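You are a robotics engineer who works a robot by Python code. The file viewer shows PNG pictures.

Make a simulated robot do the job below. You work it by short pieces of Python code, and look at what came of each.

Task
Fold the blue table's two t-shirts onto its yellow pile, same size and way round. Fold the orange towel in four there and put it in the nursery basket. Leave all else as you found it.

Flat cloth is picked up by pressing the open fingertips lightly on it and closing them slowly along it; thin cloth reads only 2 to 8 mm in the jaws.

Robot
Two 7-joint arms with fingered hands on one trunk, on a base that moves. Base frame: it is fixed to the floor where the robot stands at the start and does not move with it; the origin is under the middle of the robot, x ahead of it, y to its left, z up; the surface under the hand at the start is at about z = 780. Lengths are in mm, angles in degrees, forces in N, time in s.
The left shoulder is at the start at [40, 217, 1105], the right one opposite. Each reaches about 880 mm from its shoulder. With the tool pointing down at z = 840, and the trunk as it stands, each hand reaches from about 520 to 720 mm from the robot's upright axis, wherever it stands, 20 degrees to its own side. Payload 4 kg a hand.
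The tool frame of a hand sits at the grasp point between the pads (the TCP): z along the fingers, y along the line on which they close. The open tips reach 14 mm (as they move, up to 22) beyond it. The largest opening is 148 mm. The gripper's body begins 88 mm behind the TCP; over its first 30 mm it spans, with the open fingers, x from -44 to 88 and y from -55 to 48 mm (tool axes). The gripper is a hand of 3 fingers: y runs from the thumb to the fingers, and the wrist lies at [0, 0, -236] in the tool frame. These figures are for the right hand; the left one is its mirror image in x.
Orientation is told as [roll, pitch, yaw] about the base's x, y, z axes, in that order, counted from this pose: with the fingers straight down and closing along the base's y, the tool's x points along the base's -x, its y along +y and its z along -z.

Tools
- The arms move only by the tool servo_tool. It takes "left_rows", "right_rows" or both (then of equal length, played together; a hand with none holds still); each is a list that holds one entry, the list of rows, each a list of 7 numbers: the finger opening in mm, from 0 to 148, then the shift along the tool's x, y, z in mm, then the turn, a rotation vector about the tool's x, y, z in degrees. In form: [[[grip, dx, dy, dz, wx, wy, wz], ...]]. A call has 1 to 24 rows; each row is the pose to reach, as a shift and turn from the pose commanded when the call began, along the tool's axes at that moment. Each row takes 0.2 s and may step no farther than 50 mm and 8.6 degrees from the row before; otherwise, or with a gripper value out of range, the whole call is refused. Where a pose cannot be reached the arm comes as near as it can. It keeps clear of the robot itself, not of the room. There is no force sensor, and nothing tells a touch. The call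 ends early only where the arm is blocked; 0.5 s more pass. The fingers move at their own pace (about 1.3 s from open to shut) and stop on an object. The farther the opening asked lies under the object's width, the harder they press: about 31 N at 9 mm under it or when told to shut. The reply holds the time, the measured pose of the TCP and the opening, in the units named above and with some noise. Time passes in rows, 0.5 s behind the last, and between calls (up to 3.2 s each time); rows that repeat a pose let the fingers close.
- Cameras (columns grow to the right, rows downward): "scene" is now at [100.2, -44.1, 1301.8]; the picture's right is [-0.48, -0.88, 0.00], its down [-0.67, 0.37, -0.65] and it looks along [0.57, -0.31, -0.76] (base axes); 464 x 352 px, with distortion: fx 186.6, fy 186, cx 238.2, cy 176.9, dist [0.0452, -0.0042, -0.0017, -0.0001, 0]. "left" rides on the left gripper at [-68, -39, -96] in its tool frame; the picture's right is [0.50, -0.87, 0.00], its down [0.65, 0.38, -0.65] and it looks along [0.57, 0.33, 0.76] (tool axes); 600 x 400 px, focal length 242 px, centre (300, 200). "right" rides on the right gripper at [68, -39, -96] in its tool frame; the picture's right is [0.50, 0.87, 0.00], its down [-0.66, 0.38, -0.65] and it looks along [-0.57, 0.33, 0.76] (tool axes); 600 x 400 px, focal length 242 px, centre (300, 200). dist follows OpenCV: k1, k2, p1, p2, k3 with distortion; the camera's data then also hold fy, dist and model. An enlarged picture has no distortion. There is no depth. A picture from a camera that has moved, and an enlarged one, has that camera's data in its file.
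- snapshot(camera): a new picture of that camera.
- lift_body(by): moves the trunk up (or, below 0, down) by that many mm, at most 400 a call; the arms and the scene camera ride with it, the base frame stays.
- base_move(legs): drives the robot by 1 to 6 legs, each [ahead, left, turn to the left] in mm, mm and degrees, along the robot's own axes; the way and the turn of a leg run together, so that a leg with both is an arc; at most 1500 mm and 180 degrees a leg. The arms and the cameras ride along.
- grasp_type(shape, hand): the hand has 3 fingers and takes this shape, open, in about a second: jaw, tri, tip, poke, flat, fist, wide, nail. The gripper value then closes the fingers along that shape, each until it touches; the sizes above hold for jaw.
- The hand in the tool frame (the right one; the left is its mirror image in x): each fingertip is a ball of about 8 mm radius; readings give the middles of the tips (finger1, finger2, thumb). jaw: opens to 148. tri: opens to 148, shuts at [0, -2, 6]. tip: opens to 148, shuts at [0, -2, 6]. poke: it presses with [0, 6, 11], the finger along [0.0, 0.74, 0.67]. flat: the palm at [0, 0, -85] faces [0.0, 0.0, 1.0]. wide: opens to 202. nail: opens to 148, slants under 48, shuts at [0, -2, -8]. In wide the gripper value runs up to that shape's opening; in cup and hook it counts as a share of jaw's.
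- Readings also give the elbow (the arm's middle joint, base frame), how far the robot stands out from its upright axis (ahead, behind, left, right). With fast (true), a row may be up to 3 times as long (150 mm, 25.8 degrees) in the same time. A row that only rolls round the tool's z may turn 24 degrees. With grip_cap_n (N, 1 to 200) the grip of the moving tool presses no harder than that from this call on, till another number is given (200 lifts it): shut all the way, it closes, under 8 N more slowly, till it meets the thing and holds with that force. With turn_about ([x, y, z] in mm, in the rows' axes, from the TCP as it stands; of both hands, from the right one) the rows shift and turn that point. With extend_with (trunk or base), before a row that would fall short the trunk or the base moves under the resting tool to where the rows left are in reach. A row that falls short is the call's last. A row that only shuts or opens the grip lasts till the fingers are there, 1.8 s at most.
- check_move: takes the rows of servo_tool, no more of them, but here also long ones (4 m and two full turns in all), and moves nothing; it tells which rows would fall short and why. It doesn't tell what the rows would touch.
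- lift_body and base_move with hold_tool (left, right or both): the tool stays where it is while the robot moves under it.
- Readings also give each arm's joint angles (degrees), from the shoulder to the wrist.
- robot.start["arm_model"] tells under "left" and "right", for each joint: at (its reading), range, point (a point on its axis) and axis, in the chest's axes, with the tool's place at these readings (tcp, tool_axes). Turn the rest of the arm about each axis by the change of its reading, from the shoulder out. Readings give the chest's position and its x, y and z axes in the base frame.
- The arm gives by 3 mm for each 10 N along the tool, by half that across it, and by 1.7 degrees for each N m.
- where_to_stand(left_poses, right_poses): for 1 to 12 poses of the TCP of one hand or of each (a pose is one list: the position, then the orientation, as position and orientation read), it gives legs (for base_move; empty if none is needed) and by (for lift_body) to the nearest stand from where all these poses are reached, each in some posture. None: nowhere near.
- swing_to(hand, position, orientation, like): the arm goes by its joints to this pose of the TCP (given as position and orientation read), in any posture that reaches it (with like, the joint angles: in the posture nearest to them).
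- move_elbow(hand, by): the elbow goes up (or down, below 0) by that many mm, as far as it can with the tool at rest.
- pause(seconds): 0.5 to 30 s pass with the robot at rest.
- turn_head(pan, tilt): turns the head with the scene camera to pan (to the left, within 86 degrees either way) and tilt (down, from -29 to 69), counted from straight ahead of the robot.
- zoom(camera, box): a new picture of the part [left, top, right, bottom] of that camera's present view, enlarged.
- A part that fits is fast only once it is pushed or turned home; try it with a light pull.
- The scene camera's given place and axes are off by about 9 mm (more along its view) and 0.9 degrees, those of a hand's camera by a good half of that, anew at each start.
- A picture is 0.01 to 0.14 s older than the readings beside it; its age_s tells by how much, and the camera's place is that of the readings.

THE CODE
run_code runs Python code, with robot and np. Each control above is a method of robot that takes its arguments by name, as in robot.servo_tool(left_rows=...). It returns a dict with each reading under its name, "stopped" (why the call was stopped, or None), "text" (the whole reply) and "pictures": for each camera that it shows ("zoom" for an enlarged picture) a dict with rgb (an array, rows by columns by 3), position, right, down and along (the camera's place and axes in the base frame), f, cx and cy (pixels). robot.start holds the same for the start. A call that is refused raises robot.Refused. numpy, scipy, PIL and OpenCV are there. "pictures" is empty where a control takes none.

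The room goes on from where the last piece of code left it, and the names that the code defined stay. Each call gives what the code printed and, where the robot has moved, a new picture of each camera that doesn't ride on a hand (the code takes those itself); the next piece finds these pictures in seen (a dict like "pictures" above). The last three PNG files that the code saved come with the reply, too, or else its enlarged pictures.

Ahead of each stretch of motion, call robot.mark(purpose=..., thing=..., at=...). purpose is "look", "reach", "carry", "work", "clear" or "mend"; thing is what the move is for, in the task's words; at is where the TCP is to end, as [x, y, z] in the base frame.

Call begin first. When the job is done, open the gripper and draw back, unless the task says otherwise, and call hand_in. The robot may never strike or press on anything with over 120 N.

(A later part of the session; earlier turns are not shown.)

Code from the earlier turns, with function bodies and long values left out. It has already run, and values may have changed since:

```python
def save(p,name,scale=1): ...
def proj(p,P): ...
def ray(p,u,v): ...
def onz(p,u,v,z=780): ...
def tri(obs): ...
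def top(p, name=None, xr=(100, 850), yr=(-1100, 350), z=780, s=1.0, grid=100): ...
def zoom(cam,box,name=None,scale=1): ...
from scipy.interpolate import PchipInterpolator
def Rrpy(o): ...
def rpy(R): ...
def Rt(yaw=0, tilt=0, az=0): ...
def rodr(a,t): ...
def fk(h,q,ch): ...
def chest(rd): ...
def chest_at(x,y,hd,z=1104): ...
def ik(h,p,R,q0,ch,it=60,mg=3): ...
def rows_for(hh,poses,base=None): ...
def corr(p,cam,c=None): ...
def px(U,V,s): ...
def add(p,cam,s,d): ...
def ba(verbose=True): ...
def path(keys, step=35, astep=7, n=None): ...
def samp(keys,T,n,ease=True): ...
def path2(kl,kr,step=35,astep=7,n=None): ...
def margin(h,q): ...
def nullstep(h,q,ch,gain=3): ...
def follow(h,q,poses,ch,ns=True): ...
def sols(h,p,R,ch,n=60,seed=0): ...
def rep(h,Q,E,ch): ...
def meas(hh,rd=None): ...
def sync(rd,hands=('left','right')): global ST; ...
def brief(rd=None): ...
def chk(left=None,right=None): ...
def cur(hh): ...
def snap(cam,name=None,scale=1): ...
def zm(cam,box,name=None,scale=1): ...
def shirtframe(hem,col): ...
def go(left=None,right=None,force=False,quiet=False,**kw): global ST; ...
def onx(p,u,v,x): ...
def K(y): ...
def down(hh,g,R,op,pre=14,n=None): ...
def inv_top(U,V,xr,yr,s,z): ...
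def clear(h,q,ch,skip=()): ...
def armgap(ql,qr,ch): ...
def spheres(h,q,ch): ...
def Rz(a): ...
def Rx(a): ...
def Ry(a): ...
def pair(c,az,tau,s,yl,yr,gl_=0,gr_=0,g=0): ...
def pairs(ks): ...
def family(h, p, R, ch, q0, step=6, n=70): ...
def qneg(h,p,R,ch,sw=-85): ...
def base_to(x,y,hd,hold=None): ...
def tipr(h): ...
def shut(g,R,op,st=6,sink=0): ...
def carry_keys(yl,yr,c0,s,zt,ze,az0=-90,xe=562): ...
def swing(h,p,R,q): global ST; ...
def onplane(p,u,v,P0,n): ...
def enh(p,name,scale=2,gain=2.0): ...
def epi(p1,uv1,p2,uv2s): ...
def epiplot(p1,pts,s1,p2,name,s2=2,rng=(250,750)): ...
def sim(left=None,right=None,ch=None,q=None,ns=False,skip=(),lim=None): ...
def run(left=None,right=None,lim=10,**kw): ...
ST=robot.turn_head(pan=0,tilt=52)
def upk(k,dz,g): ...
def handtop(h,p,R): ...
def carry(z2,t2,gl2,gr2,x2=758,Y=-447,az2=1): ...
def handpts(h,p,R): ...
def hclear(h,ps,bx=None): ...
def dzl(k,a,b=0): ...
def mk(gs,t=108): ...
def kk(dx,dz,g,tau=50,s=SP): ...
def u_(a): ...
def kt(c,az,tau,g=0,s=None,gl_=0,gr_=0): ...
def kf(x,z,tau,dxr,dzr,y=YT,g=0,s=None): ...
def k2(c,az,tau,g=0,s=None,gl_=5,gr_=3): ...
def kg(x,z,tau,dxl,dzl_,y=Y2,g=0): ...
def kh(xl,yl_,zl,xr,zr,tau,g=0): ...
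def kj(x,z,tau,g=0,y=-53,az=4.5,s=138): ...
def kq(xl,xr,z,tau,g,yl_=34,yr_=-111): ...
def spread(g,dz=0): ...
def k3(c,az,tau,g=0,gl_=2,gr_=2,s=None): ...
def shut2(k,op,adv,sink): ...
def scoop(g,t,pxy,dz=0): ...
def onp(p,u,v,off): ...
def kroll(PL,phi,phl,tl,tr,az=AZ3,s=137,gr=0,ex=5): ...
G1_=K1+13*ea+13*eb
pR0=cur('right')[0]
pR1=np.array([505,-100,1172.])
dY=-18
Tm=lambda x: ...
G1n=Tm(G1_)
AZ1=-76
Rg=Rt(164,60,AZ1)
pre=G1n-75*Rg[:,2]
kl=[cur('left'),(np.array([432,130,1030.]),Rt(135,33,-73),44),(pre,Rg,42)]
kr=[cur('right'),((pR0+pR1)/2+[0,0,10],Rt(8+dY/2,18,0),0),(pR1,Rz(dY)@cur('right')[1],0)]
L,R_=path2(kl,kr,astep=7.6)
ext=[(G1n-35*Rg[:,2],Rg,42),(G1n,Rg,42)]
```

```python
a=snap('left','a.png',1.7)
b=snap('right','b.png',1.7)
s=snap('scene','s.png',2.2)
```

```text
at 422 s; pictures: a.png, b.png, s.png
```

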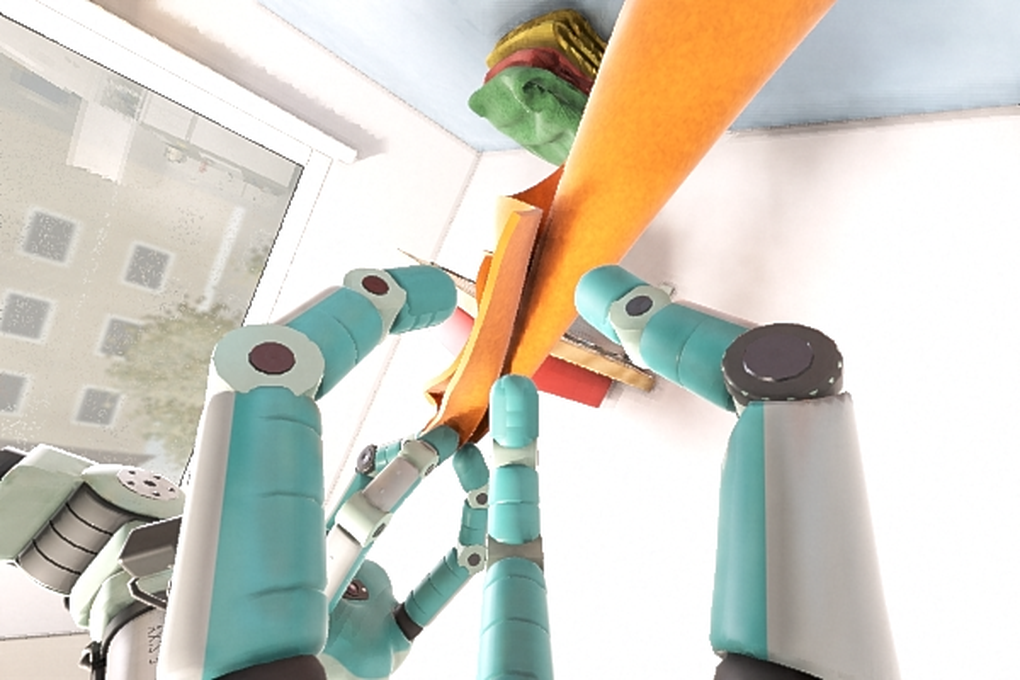

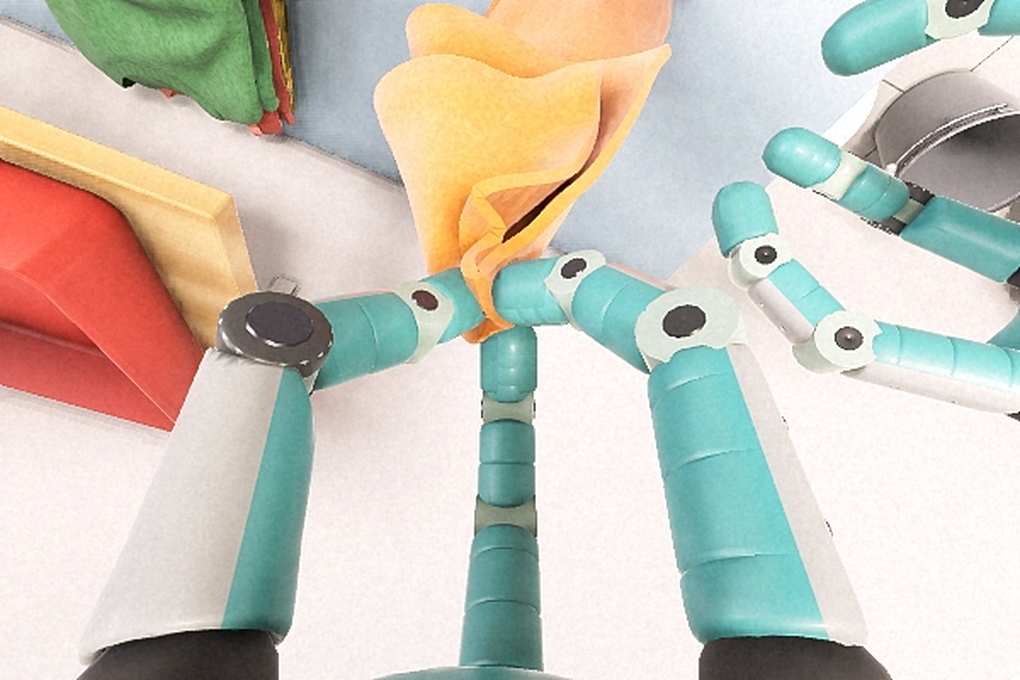

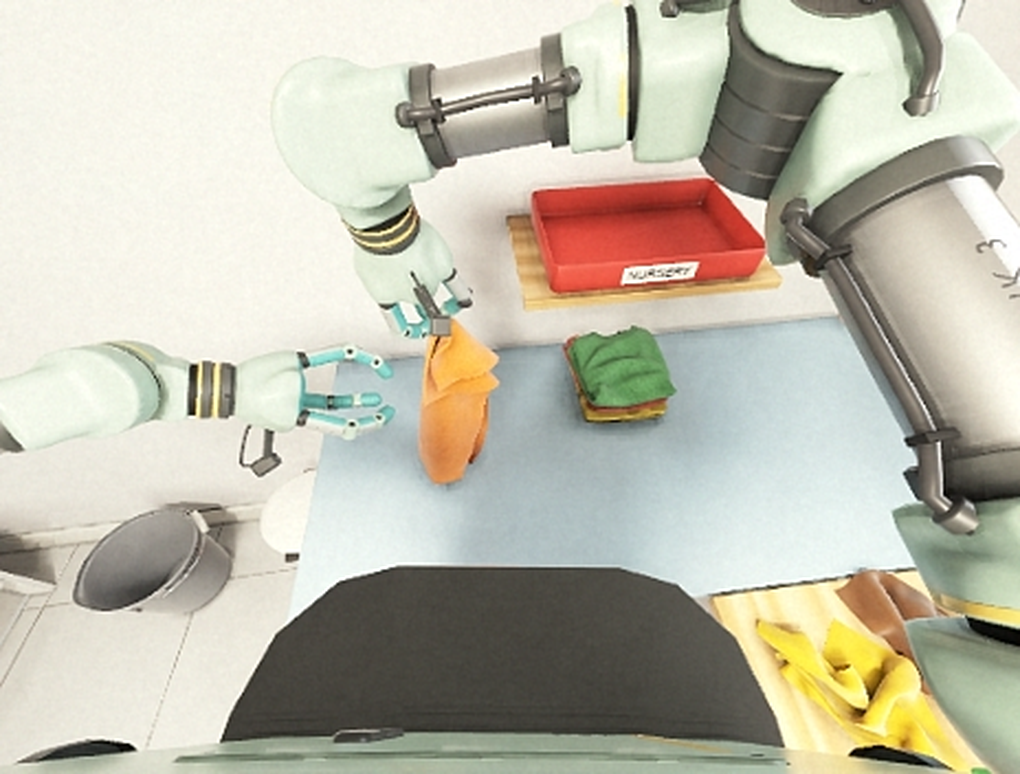

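```python
az_=zm('left',[250,90,370,170],'az.png',1.6)
bz=zm('right',[300,0,450,100],'bz.png',1.6)
sz=zm('scene',[180,135,240,180],'sz.png',2)
for p in (az_,bz,sz): print(np.asarray(p['rgb']).shape,np.round(p['position'],1))
```

```text
(400, 600, 3) [ 388.    82.2 1075.8]
(400, 600, 3) [ 406.5 -118.  1243.9]
(354, 464, 3) [ 109.  -151.3 1514.5]
at 422 s; pictures: az.png, bz.png, sz.png
```

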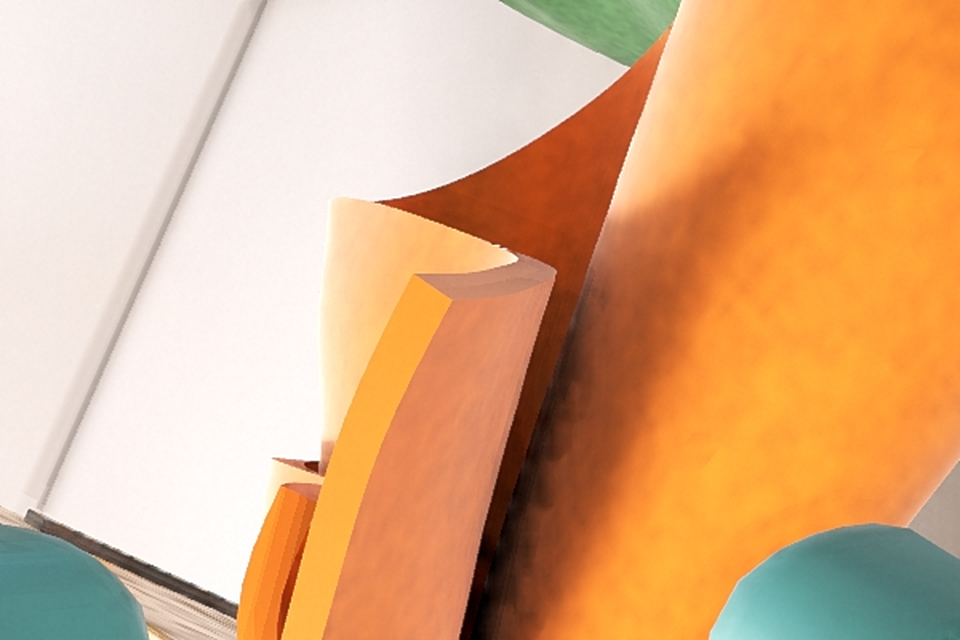

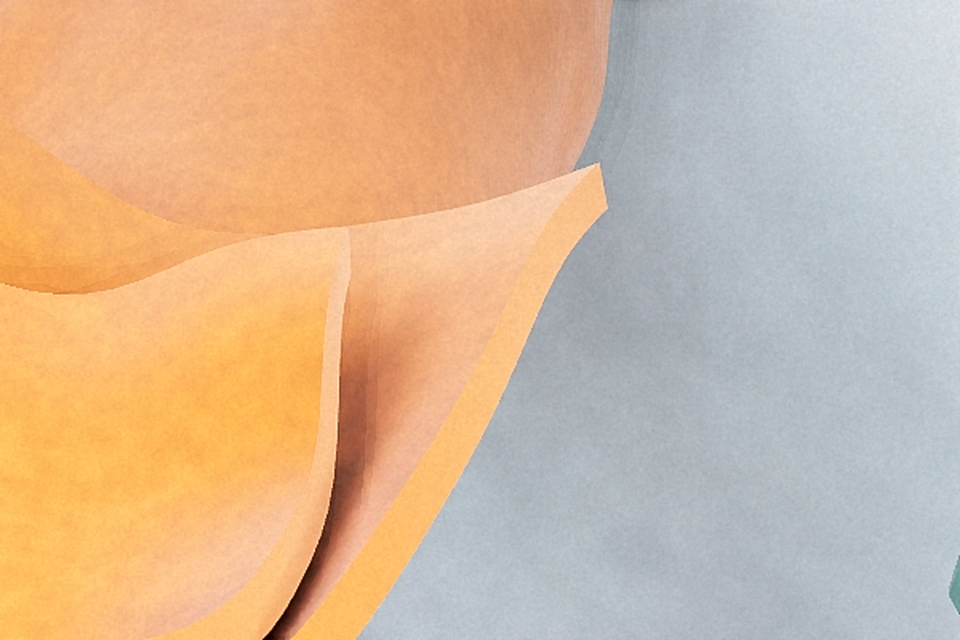

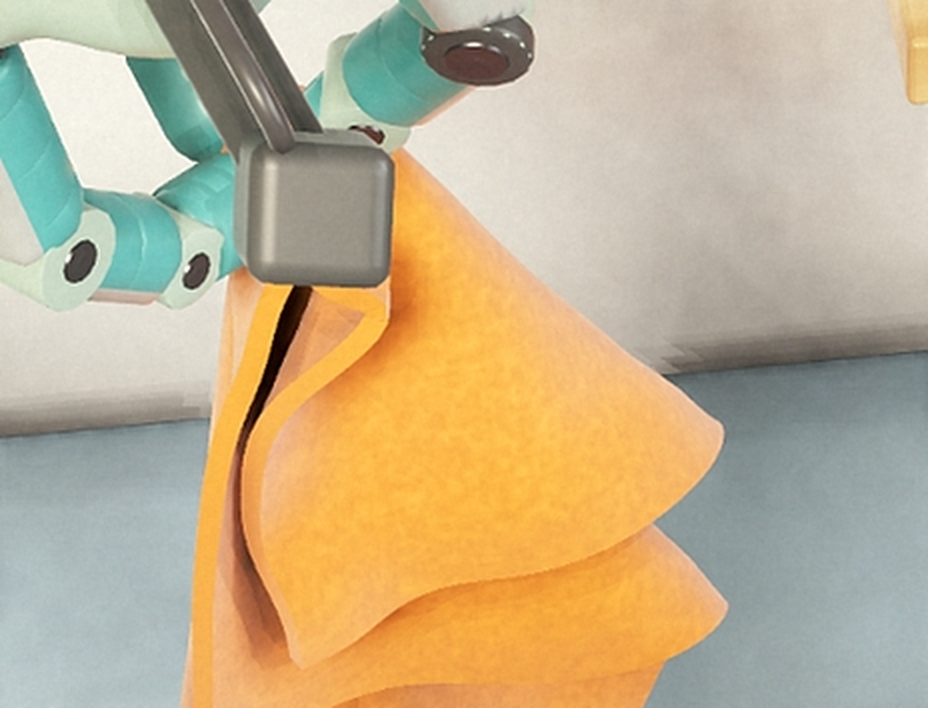

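```python
sz2=zm('scene',[175,150,235,195],'sz2.png',2)
K1,r=tri([(az_,432/1.6,287/1.6),(bz,603/1.6,185/1.6)]); print('K1',K1,r)
K2,r=tri([(az_,297/1.6,486/1.6),(bz,342/1.6,228/1.6),(sz,300/2,662/2)]); print('K2',K2,r)
print(proj(sz2,K1)*2, proj(sz2,K2)*2)
p,R,g=cur('left'); print('tool frame K1',R.T@(K1-p),'K2',R.T@(K2-p))
print(np.round(R,2), G1n)
```

```text
K1 [ 463.1  -69.  1048. ] [0.5 0.5]
K2 [ 471.   -94.6 1066.3] [1.3 1.  0.6]
[259.74742021 531.9719906 ] [374.67050564 428.231982  ]
tool frame K1 [-11.03549082  -5.94287803  63.9417138 ] K2 [ 4.85123694 18.62947019 77.95854596]
[[ 0.9  -0.38  0.21]
 [-0.03 -0.54 -0.84]
 [ 0.43  0.75 -0.5 ]] [ 473.09676317  -81.87291587 1051.70652312]
at 422 s; pictures: sz2.png
```

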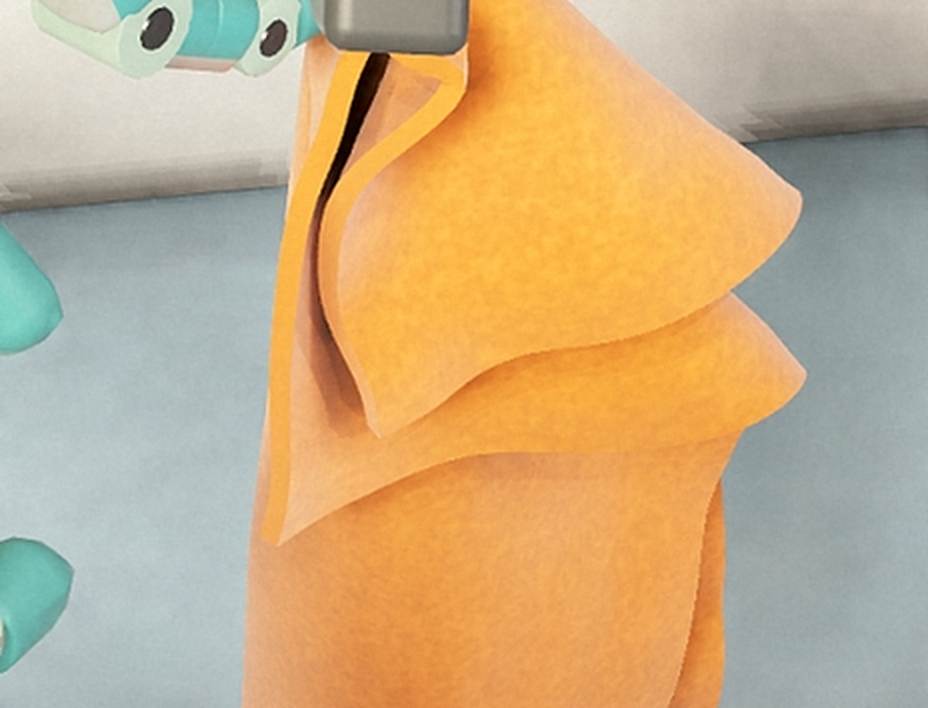

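```python
def dens(pl,n=200):
    pl=np.array(pl,float); d=np.r_[0,np.cumsum(np.linalg.norm(np.diff(pl,axis=0),axis=1))]; t=np.linspace(0,d[-1],n)
    return np.stack([PchipInterpolator(d,pl[:,k])(t) for k in (0,1)],1)
def curve(p1,pl1,s1,p2,pl2,s2):
    c2=dens(pl2)/s2
    for u,v in np.array(pl1)/s1:
        best=min(((tri([(p1,u,v),(p2,a_,b_)])) for a_,b_ in c2),key=lambda x:x[1].sum())
        print(best[0],best[1],' tool',(R.T@(best[0]-p)).round(0))
print('side edge')
curve(az_,[(432,287),(395,360),(365,430),(335,520),(305,630)],1.6,sz2,[(272,543),(280,450),(280,350),(288,260),(303,195),(328,120),(350,55)],2)
print('long edge')
curve(sz2,[(272,543),(330,508),(400,475),(470,453),(560,451),(700,440),(803,380)],2,az_,[(432,287),(480,284),(520,275),(537,262),(505,247),(430,215),(340,200)],1.6)
# roll silhouettes
for (pp,u,v) in [(az_,610/1.6,215/1.6),(az_,660/1.6,60/1.6),(az_,570/1.6,330/1.6),(az_,520/1.6,500/1.6),(a,700/1.7,170/1.7),(a,620/1.7,270/1.7)]:
    d=ray(pp,u,v); o=np.array(pp['position']); print('Lcam',[ (o+d*(y-o[1])/d[1]).round(0).tolist() for y in (-70,-90,-110)])
for (u,v) in [(244,700),(250,560),(262,430),(286,200)]:
    print('scene',[onx(sz2,u/2,v/2,x).round(0).tolist() for x in (480,500,520)])
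for (u,v) in [(608,20),(603,100),(578,165)]:
    print('Rcam',[onx(bz,u/1.6,v/1.6,x).round(0).tolist() for x in (480,500,520)])
```

```text
side edge
[ 465.1  -71.9 1047.6] [0. 0.]  tool [-9. -5. 67.]
[ 465.6  -73.5 1054.3] [0.1 0.1]  tool [-6.  0. 65.]
[ 466.7  -75.1 1060.7] [0.1 0.1]  tool [-2.  6. 63.]
[ 468.7  -76.8 1068.9] [0. 0.]  tool [ 3. 12. 61.]
[ 471.6  -78.6 1079. ] [0.1 0.1]  tool [10. 19. 58.]
long edge
[ 464.3  -70.4 1042.3] [0. 0.]  tool [-12. -10.  68.]
[ 473.5  -81.6 1039.4] [0. 0.]  tool [ -5. -10.  81.]
[ 482.3  -95.5 1036.2] [0. 0.]  tool [ 2. -8. 96.]
[ 488.1 -109.8 1033.2] [0. 0.]  tool [  6.  -4. 111.]
[ 487.6 -128.2 1030.9] [0. 0.]  tool [  6.   4. 127.]
[ 489.6 -157.3 1028.1] [1.2 1.2]  tool [  7.  17. 154.]
[ 506.  -181.4 1021.9] [0. 0.]  tool [ 20.  19. 180.]
Lcam [[477.0, -70.0, 1035.0], [489.0, -90.0, 1029.0], [500.0, -110.0, 1024.0]]
Lcam [[475.0, -70.0, 1021.0], [486.0, -90.0, 1014.0], [498.0, -110.0, 1007.0]]
Lcam [[478.0, -70.0, 1045.0], [490.0, -90.0, 1041.0], [502.0, -110.0, 1037.0]]
Lcam [[481.0, -70.0, 1060.0], [494.0, -90.0, 1058.0], [506.0, -110.0, 1056.0]]
Lcam [[544.0, -70.0, 984.0], [565.0, -90.0, 972.0], [585.0, -110.0, 960.0]]
Lcam [[527.0, -70.0, 1045.0], [545.0, -90.0, 1041.0], [564.0, -110.0, 1037.0]]
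scene [[480.0, -50.0, 965.0], [500.0, -45.0, 935.0], [520.0, -40.0, 906.0]]
scene [[480.0, -61.0, 1016.0], [500.0, -57.0, 990.0], [520.0, -52.0, 963.0]]
scene [[480.0, -72.0, 1059.0], [500.0, -67.0, 1034.0], [520.0, -63.0, 1010.0]]
scene [[480.0, -88.0, 1124.0], [500.0, -84.0, 1103.0], [520.0, -81.0, 1081.0]]
Rcam [[480.0, -50.0, 918.0], [500.0, -32.0, 830.0], [520.0, -13.0, 741.0]]
Rcam [[480.0, -53.0, 955.0], [500.0, -35.0, 877.0], [520.0, -17.0, 798.0]]
Rcam [[480.0, -58.0, 985.0], [500.0, -42.0, 914.0], [520.0, -25.0, 844.0]]
at 422 s; pictures: none, as the robot has not moved
```

```python
p,R,g=cur('left')
G1=np.array([472.5,-80.5,1054.5])
off=R@np.array([3.5,-1,0])
ps=path([cur('left'),(p+R@[4,0,38],R,41),(G1+off,R,39)],step=22)
robot.mark(purpose='mend',thing='orange towel',at=G1.tolist())
run(left=ps,lim=-50)
a=snap('left','a.png',1.7); bz=zm('right',[280,0,520,160],'bz.png',1.6); sz2=zm('scene',[160,145,235,201],'sz2.png',2)
```

```text
left err 0 minmargin [116.  77.  77.  21.  56. 131. 117.] elbow z 1205..1238 y 358..394 maxdq 6 clear (171, 'shelf', 6) row 3 / 4
  gap (49, 5, 6) row 3
left [ 474.2  -80.8 1057.6] d [-1.8 -0.7  2.3] ang 0.3 grip 39.5 q [50, 62, -70, 121, 93, -32, -44] elb [282.0, 358.0, 1209.0] tips [[-23.9, 14.5, 6.6], [24.2, 13.8, 6.3], [-0.3, -28.3, 6.2]]
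right [ 504.2 -101.1 1172.6] d [-0.8 -1.1  0.6] ang 0.2 grip 19.7 q [109, -4, -100, 88, 121, -98, 32] elb [350.0, -346.0, 1441.0] tips [[10.4, 0.0, 1.9], [-4.8, 6.0, 0.4], [0.6, -11.1, 2.2]]
t 423.4 base [-2.3, -128.4, -9.6] chest z 1327.6 stopped None
tips 48.6 16.4
at 424 s; pictures: scene, a.png, bz.png, sz2.png
```

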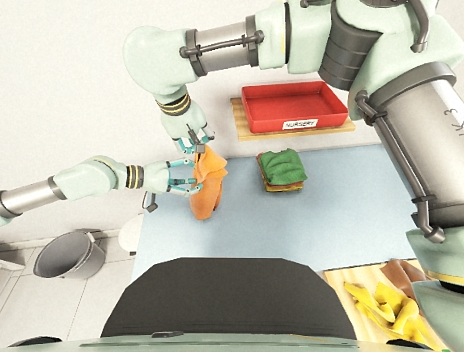

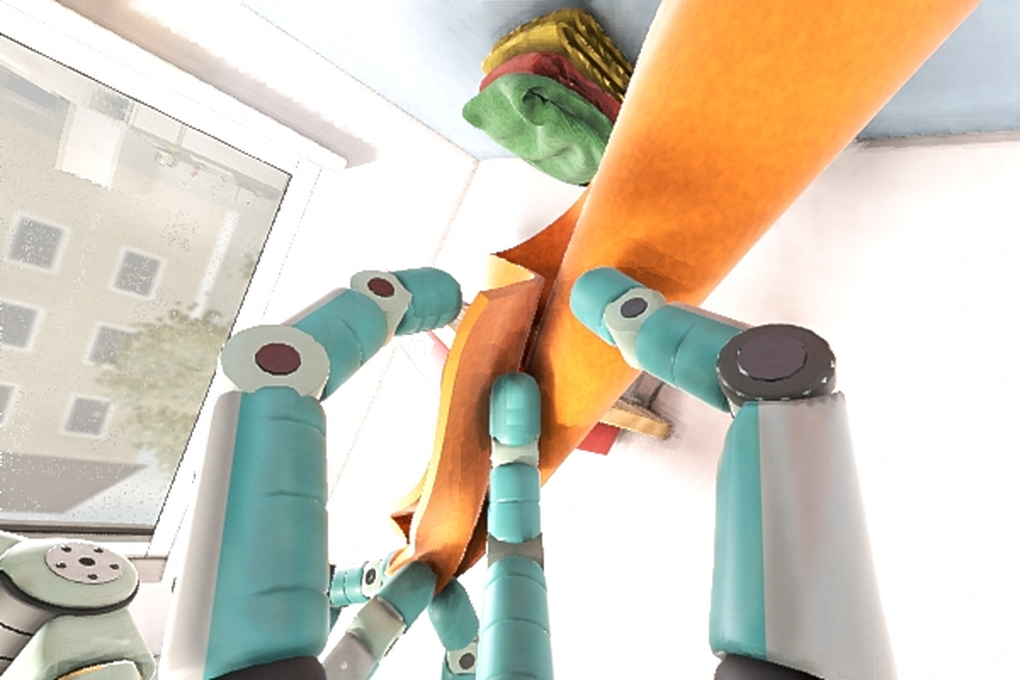

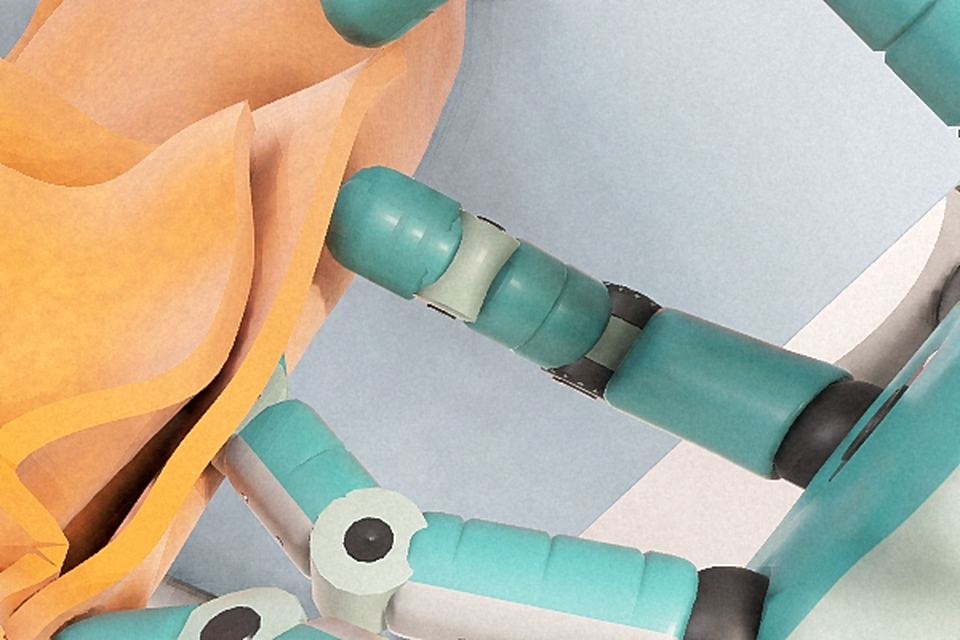

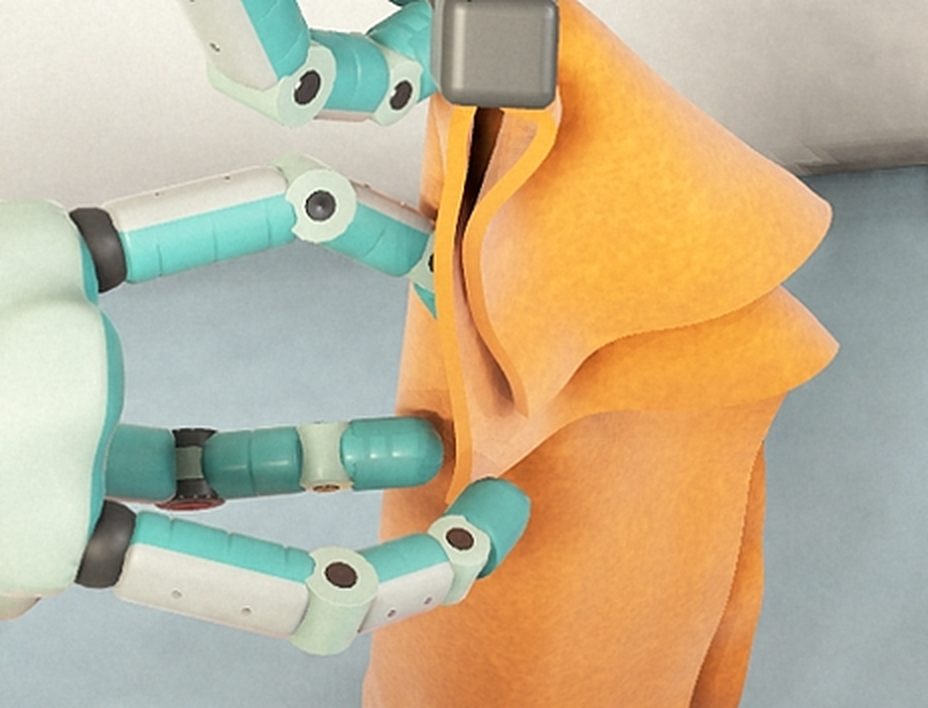

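```python
K1,r=tri([(a,482/1.7,292/1.7),(bz,398/1.6,52/1.6),(sz2,452/2,503/2)]); print('K1',K1,r)
K2,r=tri([(bz,245/1.6,103/1.6),(sz2,523/2,413/2)]); print('K2',K2,r)
p,R,g=cur('left'); p=np.array(ST['left_position']) if 'left_position' in ST else p
print(p)
print('tool frame K1',R.T@(K1-p),'K2',R.T@(K2-p))
print('side')
curve(bz,[(398,52),(360,100),(335,200),(305,280),(270,360),(205,440)],1.6,sz2,[(452,503),(463,470),(458,410),(446,340),(443,270),(452,190),(463,110)],2)
print('long')
curve(sz2,[(452,503),(500,475),(545,440),(600,412),(700,408)],2,a,[(482,292),(510,287),(540,277),(520,263),(497,254)],1.7)
print('K2 side')
curve(bz,[(245,103),(245,200),(240,280),(215,360)],1.6,sz2,[(523,413),(505,375),(480,325),(472,260),(490,205),(545,140)],2)
```

```text
K1 [ 459.2  -82.8 1045.8] [0.5 0.3 0.7]
K2 [ 468.2 -103.9 1065.7] [0. 0.]
[ 474.2  -80.8 1057.6]
tool frame K1 [-18.55514136  -2.06188821   4.43794389] K2 [-1.13351935 20.85702719 14.10388424]
side
[ 442.2  -93.9 1109.4] [0. 0.]  tool [ -6.  58. -22.]
[ 471.9  -82.1 1031.1] [0. 0.]  tool [-14. -18.  14.]
[ 458.4  -92.2 1108.8] [0. 0.]  tool [  8.  51. -19.]
[ 456.2  -96.1 1135.7] [0. 0.]  tool [ 18.  74. -30.]
[ 425.1 -111.  1209.8] [0.3 0.3]  tool [ 23. 149. -61.]
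[ 449.5 -106.1 1179.3] [0.3 0.3]  tool [ 31. 114. -45.]
long
[ 467.4  -81.6 1034.1] [0. 0.]  tool [-16. -15.  11.]
[ 475.   -93.8 1033.2] [0. 0.]  tool [ -9. -12.  23.]
[ 475.  -106.9 1045.4] [0. 0.]  tool [-4.  5. 28.]
[ 480.5 -121.2 1047. ] [0. 0.]  tool [ 2. 12. 41.]
[ 491.  -146.2 1030.5] [0. 0.]  tool [ 6.  9. 72.]
K2 side
[ 468.2 -103.9 1065.7] [0. 0.]  tool [-1. 21. 14.]
[ 474.2  -99.5 1081.7] [0. 0.]  tool [11. 28.  4.]
[ 467.8  -99.9 1117.7] [0. 0.]  tool [ 21.  58. -15.]
[ 490.3  -96.2 1097.5] [1.1 1.1]  tool [32. 32. -4.]
at 424 s; pictures: none, as the robot has not moved
```

```python
p,R,g=cur('left')
ps=[(p+R@[2.5,2,5],R,39),(p+R@[3,4,10],R,39)]
for gg,o in ((33,[2,4.5,10.5]),(27,[0.5,5,10.5]),(21,[-1,5,10.5]),(15,[-2,5,10.5]),(9,[-3,5,10.5]),(3,[-3,5,10.5]),(0,[-3,5,10.5]),(0,[-3,5,10.5])):
    ps.append((p+R@o,R,gg))
robot.mark(purpose='mend',thing='orange towel',at=ps[-1][0].round().tolist())
run(left=ps,lim=-50)
a=zm('left',[200,110,400,243],'a.png',1.6); bz=zm('right',[260,0,500,160],'bz.png',1.6); sz2=zm('scene',[160,145,235,201],'sz2.png',2)
```

```text
left err 0 minmargin [116.  82.  77.  24.  71. 131. 129.] elbow z 1198..1202 y 350..354 maxdq 1 clear (160, 'shelf', 6) row 1 / 10
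  gap (45, 5, 6) row 1
left [ 472.8  -92.2 1054.9] d [-0.8 -0.7  2.4] ang 0.4 grip 11.8 q [50, 60, -70, 121, 89, -32, -40] elb [288.0, 351.0, 1202.0] tips [[-9.2, 4.3, 3.6], [6.3, -1.4, 0.8], [0.0, -7.3, 2.4]]
right [ 504.4 -101.3 1172.3] d [-0.6 -1.3  0.3] ang 0.2 grip 19.7 q [109, -4, -100, 88, 121, -98, 32] elb [350.0, -346.0, 1441.0] tips [[10.4, 0.0, 1.9], [-4.8, 6.0, 0.4], [0.6, -11.1, 2.2]]
t 426.2 base [-2.3, -128.4, -9.6] chest z 1327.6 stopped None
tips 13.5 16.4
at 427 s; pictures: scene, a.png, bz.png, sz2.png
```

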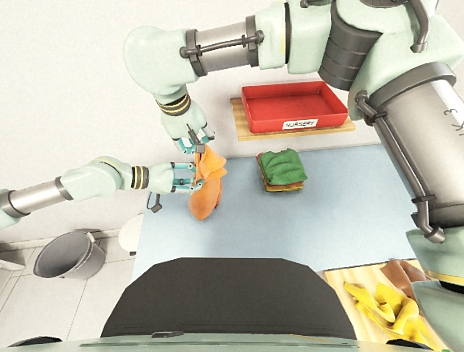

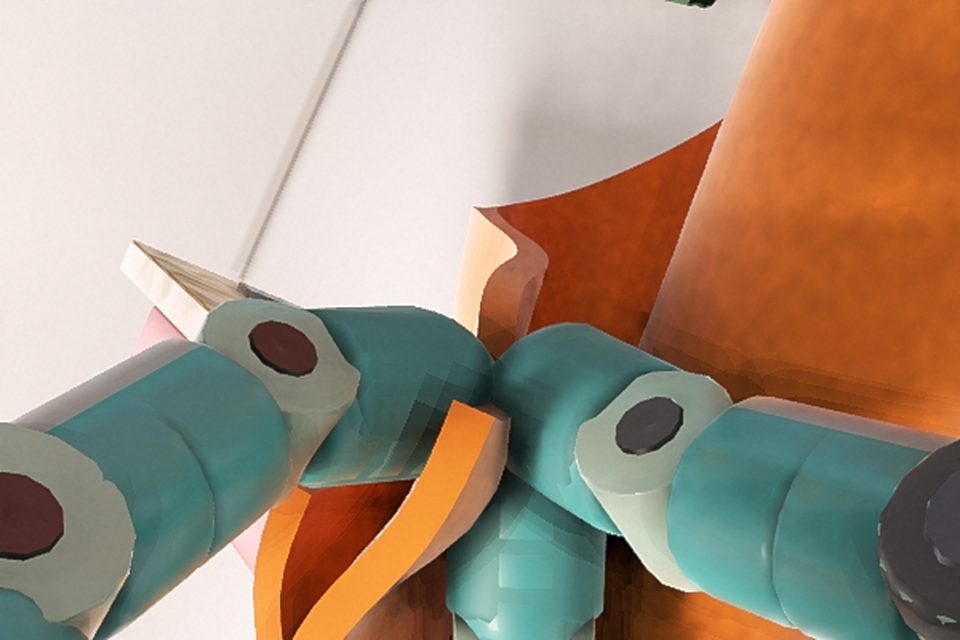

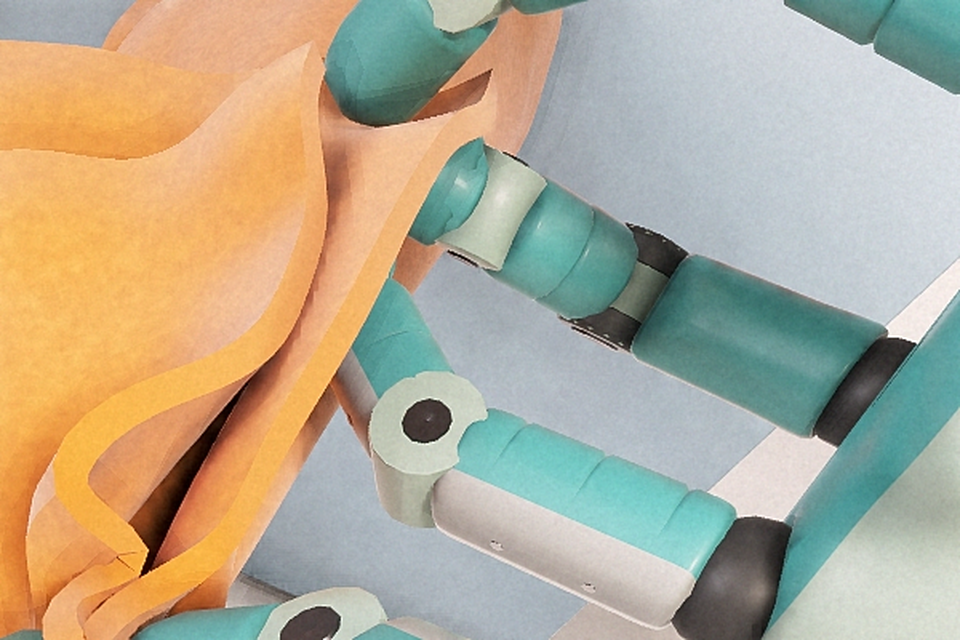

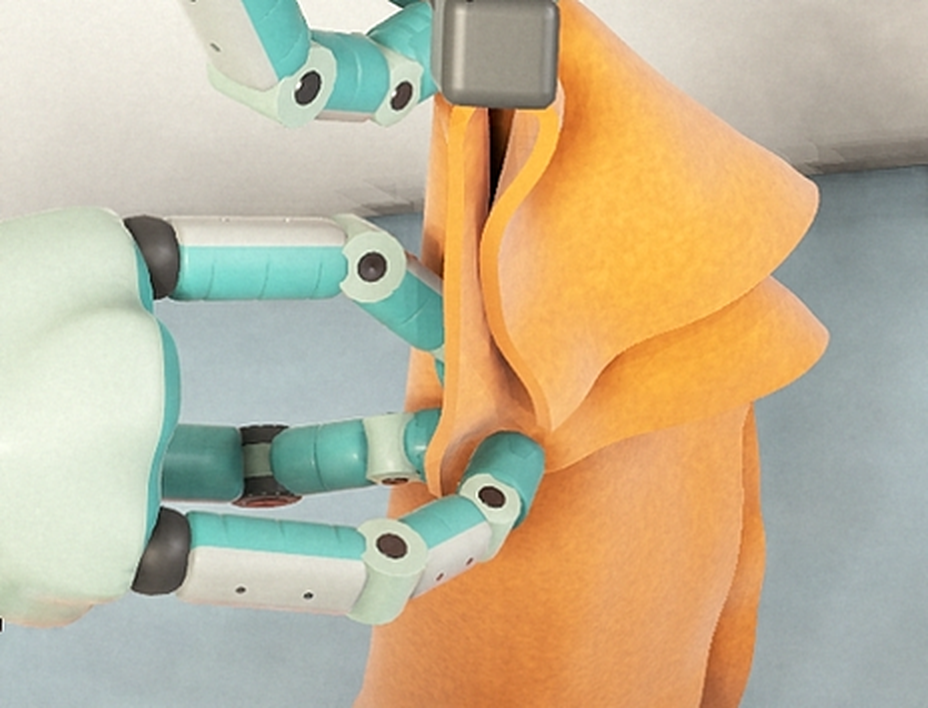

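```python
L0=cur('left'); R0=cur('right')
RL1=Rt(158,38,-62)
Rr=Rt(16,58,70)
kl=[L0,(np.array([470,-55,1095.]),Rt(163,56,-74),0),(np.array([468,-35,1118.]),Rt(162,53,-72),0),(np.array([465,25,1180.]),Rt(160,45,-67),0),(np.array([462,70,1235.]),RL1,0)]
kr=[R0,(np.array([495,-135,1160.]),Rt(-5,18,5),0),(np.array([490,-150,1165.]),Rt(0,20,20),44),(np.array([455,-175,1130.]),Rt(8,38,52),44),(np.array([420,-130,1060.]),Rr,44)]
pl,pr=path2(kl,kr,step=28,astep=6.5)
print(len(pl)); print(sim(pl,pr)); print(chk(pl,pr)); print(hclear('right',pr),hclear('left',pl))
print([round(float(np.linalg.norm(x[0]-y[0]))) for x,y in zip(pl,pr)],[round(y[2]) for y in pr])
```

```text
13
  left err 0 minmargin [ 85.  70.  77.  14.  37.  81. 133.] elbow z 1210..1329 y 360..413 maxdq 5 clear (171, 'shelf', 6) row 0 / 13
  right err 0 minmargin [ 63.  22.  47.  19.  45.  67. 141.] elbow z 1172..1433 y -580..-361 maxdq 8 clear (101, 'shelf', 5) row 6 / 13
  gap (43, 5, 5) row 0
{'left': array([ 85.,  77., -63., 127., 127., -83., -27.]), 'right': array([ 59.,  36., -79., 121.,  73., -43., -22.])}
every row is in reach
{} {}
[110, 103, 110, 119, 129, 146, 168, 193, 214, 231, 246, 261, 269] [0, 0, 8, 29, 44, 44, 44, 44, 44, 44, 44, 44, 44]
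at 427 s; pictures: scene
```

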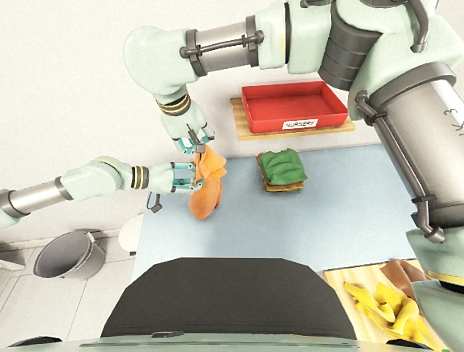

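```python
kl=[L0,(np.array([470,-60,1095.]),Rt(163,56,-74),0),(np.array([468,-42,1118.]),Rt(162,53,-72),0),(np.array([465,25,1180.]),Rt(160,45,-67),0),(np.array([462,70,1235.]),RL1,0)]
kr=[R0,(np.array([497,-127,1160.]),Rt(-5,18,5),14),(np.array([492,-140,1166.]),Rt(-1,20,18),44),(np.array([455,-175,1130.]),Rt(8,38,52),44),(np.array([420,-130,1060.]),Rr,44)]
pl,pr=path2(kl,kr,step=26,astep=6.5)
print([round(float(np.linalg.norm(x[0]-y[0]))) for x,y in zip(pl,pr)],[round(y[2]) for y in pr])
robot.mark(purpose='mend',thing='orange towel',at=[462,70,1235])
run(pl,pr,lim=30)
a=snap('left','a.png',1.5); b=snap('right','b.png',1.5); s=zm('scene',[100,80,280,260],'s.png',2)
```

```text
[109, 97, 101, 113, 131, 158, 187, 211, 230, 246, 261, 269] [4, 10, 24, 44, 44, 44, 44, 44, 44, 44, 44, 44]
  left err 0 minmargin [ 85.  70.  77.  14.  37.  81. 134.] elbow z 1209..1330 y 358..413 maxdq 5 clear (169, 'shelf', 6) row 0 / 12
  right err 0 minmargin [ 63.  21.  47.  19.  45.  67. 141.] elbow z 1173..1432 y -581..-358 maxdq 9 clear (101, 'shelf', 5) row 6 / 12
  gap (36, 5, 5) row 1
left [ 460.2   68.7 1237.1] d [-1.8 -1.3  2.1] ang 0.3 grip 12.0 q [83, 78, -62, 128, 126, -82, -28] elb [233.0, 411.0, 1336.0] tips [[-7.7, 4.1, 2.8], [6.3, -1.4, 0.8], [0.0, -7.3, 2.4]]
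right [ 419.7 -131.8 1060.1] d [-0.3 -1.8  0.1] ang 0.2 grip 45.1 q [58, 36, -79, 121, 72, -44, -22] elb [236.0, -576.0, 1172.0] tips [[26.5, 14.8, 6.4], [-26.6, 15.2, 6.1], [-0.6, -29.8, 6.3]]
t 430.4 base [-2.3, -128.4, -9.6] chest z 1333.5 stopped None
tips 12.6 52.4
at 432 s; pictures: scene, a.png, b.png, s.png
```

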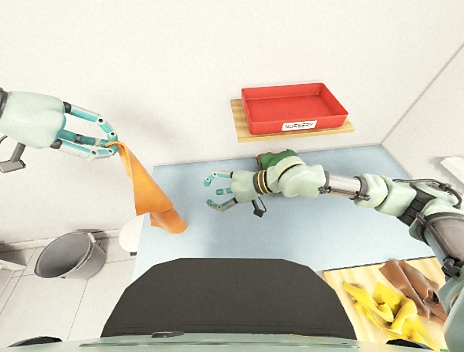

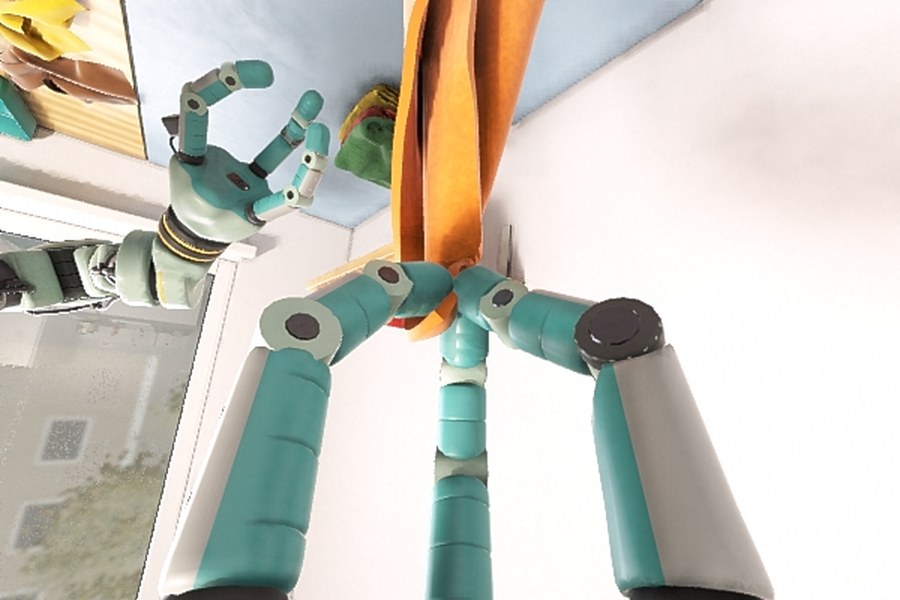

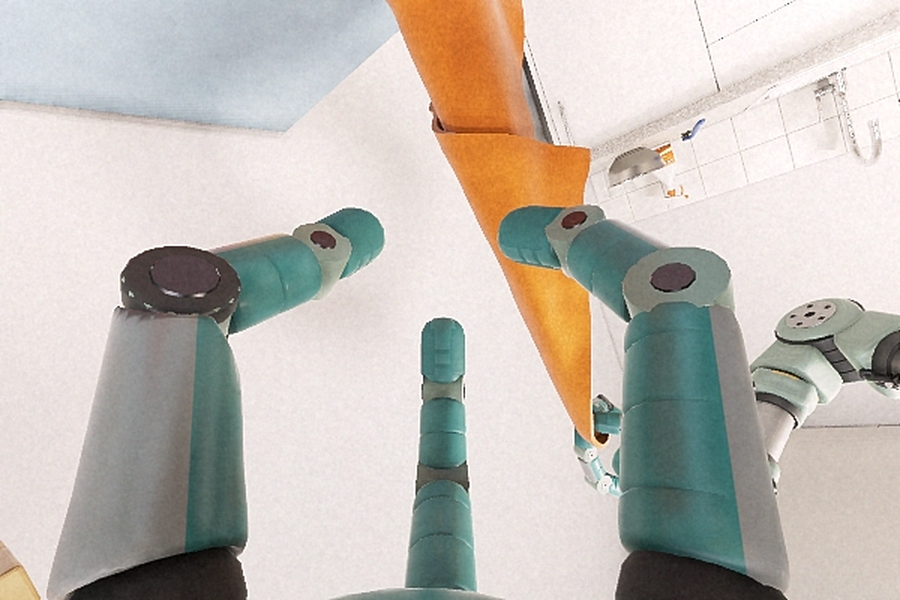

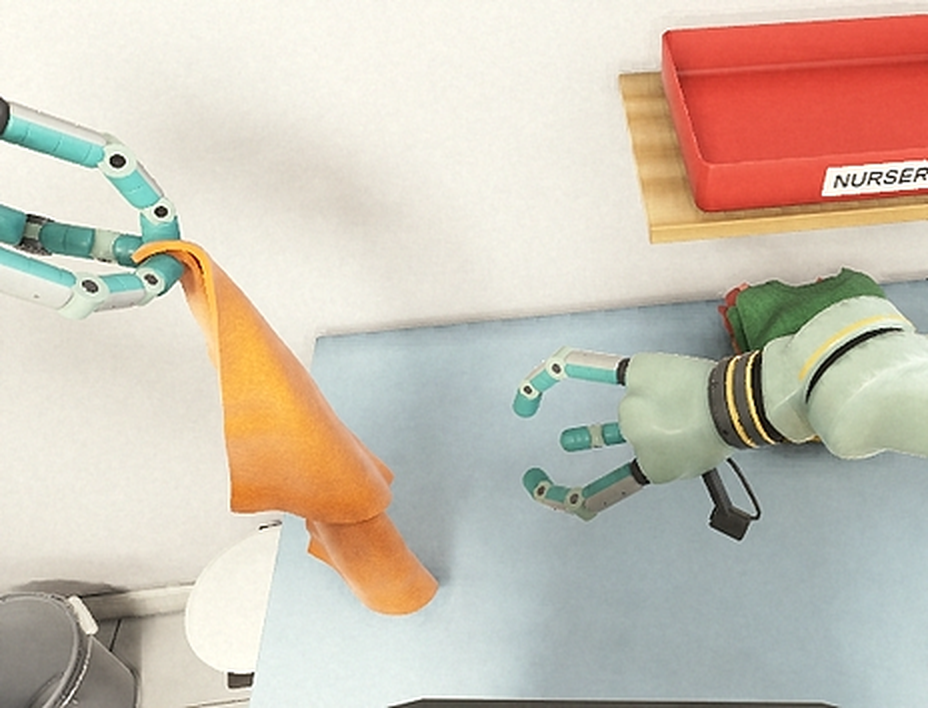

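```python
K2,r=tri([(s,232/2,512/2),(b,590/1.5,149/1.5)]); print('K2',K2,r)
az_=zm('left',[230,140,380,240],'az.png',1.6)
bz=zm('right',[250,30,430,150],'bz.png',1.6)
sz=zm('scene',[125,180,205,240],'sz.png',2)
```

```text
K2 [ 410.5  110.6 1014.4] [9.8 9.8]
at 437 s; pictures: az.png, bz.png, sz.png
```

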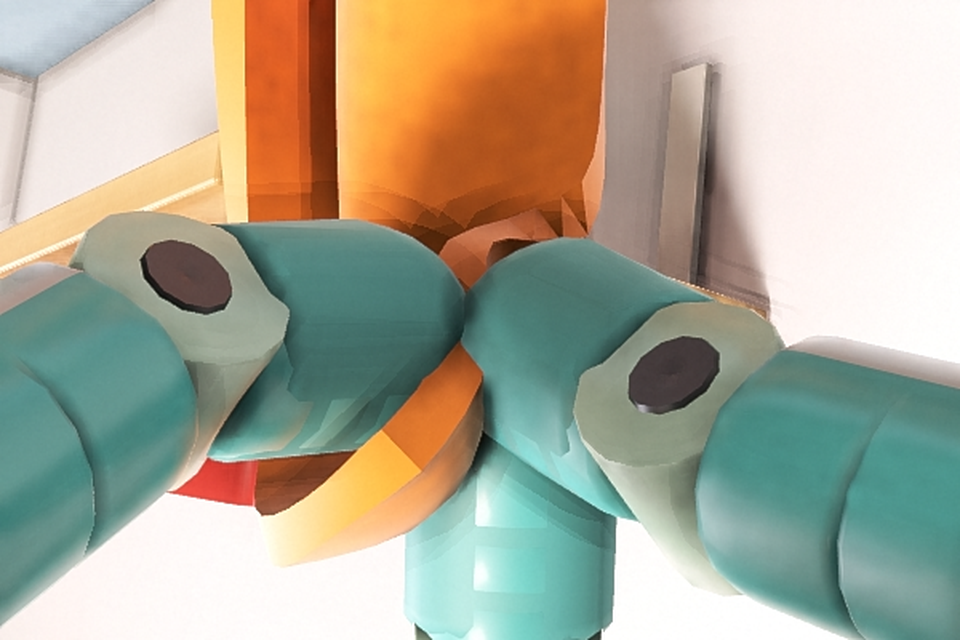

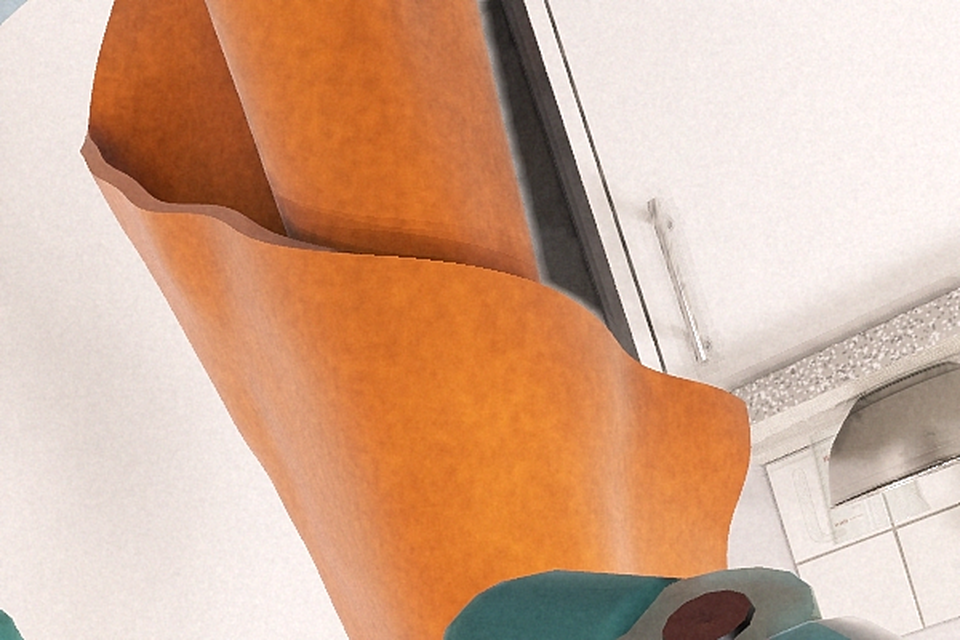

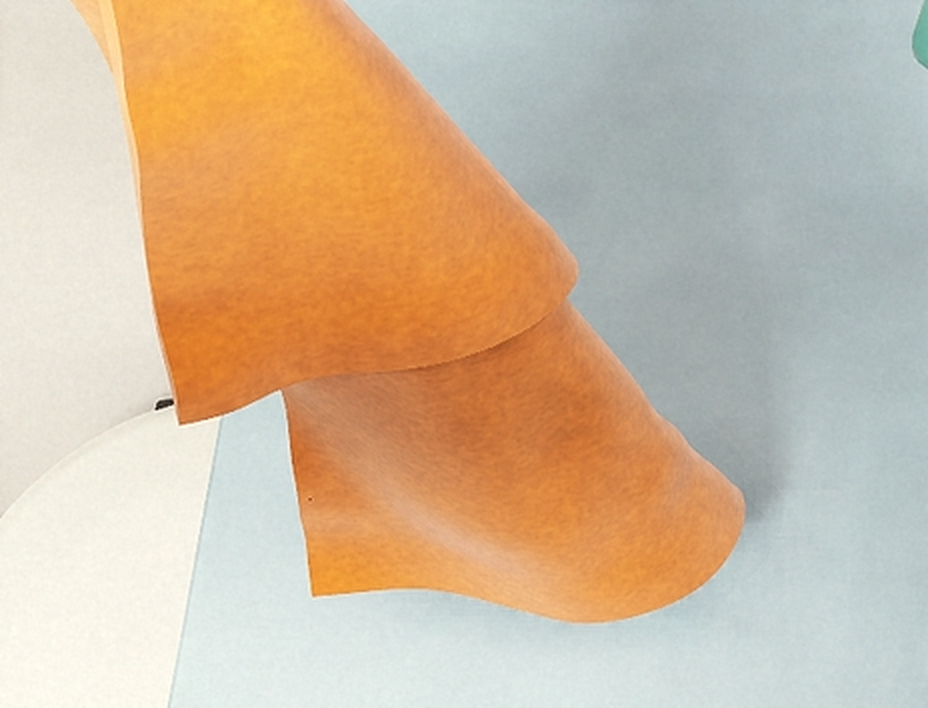

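```python
K2,r=tri([(sz,180/2,423/2),(bz,746/1.6,402/1.6)]); print('K2',K2,r)
p,R,g=cur('right')
print('long edge')
curve(bz,[(746,402),(700,383),(640,362),(600,318),(540,282),(440,260),(310,248),(200,210),(85,150)],1.6,sz,[(180,423),(220,414),(282,388),(350,375),(450,363),(520,337),(565,298),(577,268)],2)
sz3=zm('scene',[100,130,200,230],'sz3.png',2); a=snap('left','a.png',1.5); b=snap('right','b.png',1.5)
print(proj(a,K2)*1.5)
```

```text
K2 [ 400.5   83.1 1016.3] [2.7 2.7]
long edge
[ 399.6   63.6 1019.7] [0. 0.]  tool [ 35.  98. 170.]
[ 405.7   58.1 1013. ] [0. 0.]  tool [ 33.  87. 171.]
[ 408.    26.2 1009.2] [0. 0.]  tool [ 33.  64. 148.]
[417.   45.  994.9] [0. 0.]  tool [ 32.  62. 173.]
[421.   27.6 987.3] [0. 0.]  tool [ 33.  45. 164.]
[431.8  10.3 979.5] [0. 0.]  tool [ 28.  25. 158.]
[451.6   2.7 967.7] [0. 0.]  tool [ 16.   4. 164.]
[471.3   6.4 948.3] [1.1 1.1]  tool [  9. -15. 183.]
[492.4  13.7 920.4] [4.2 4.2]  tool [  5. -38. 209.]
[ 402.57269159 -364.28372144]
at 437 s; pictures: sz3.png, a.png, b.png
```

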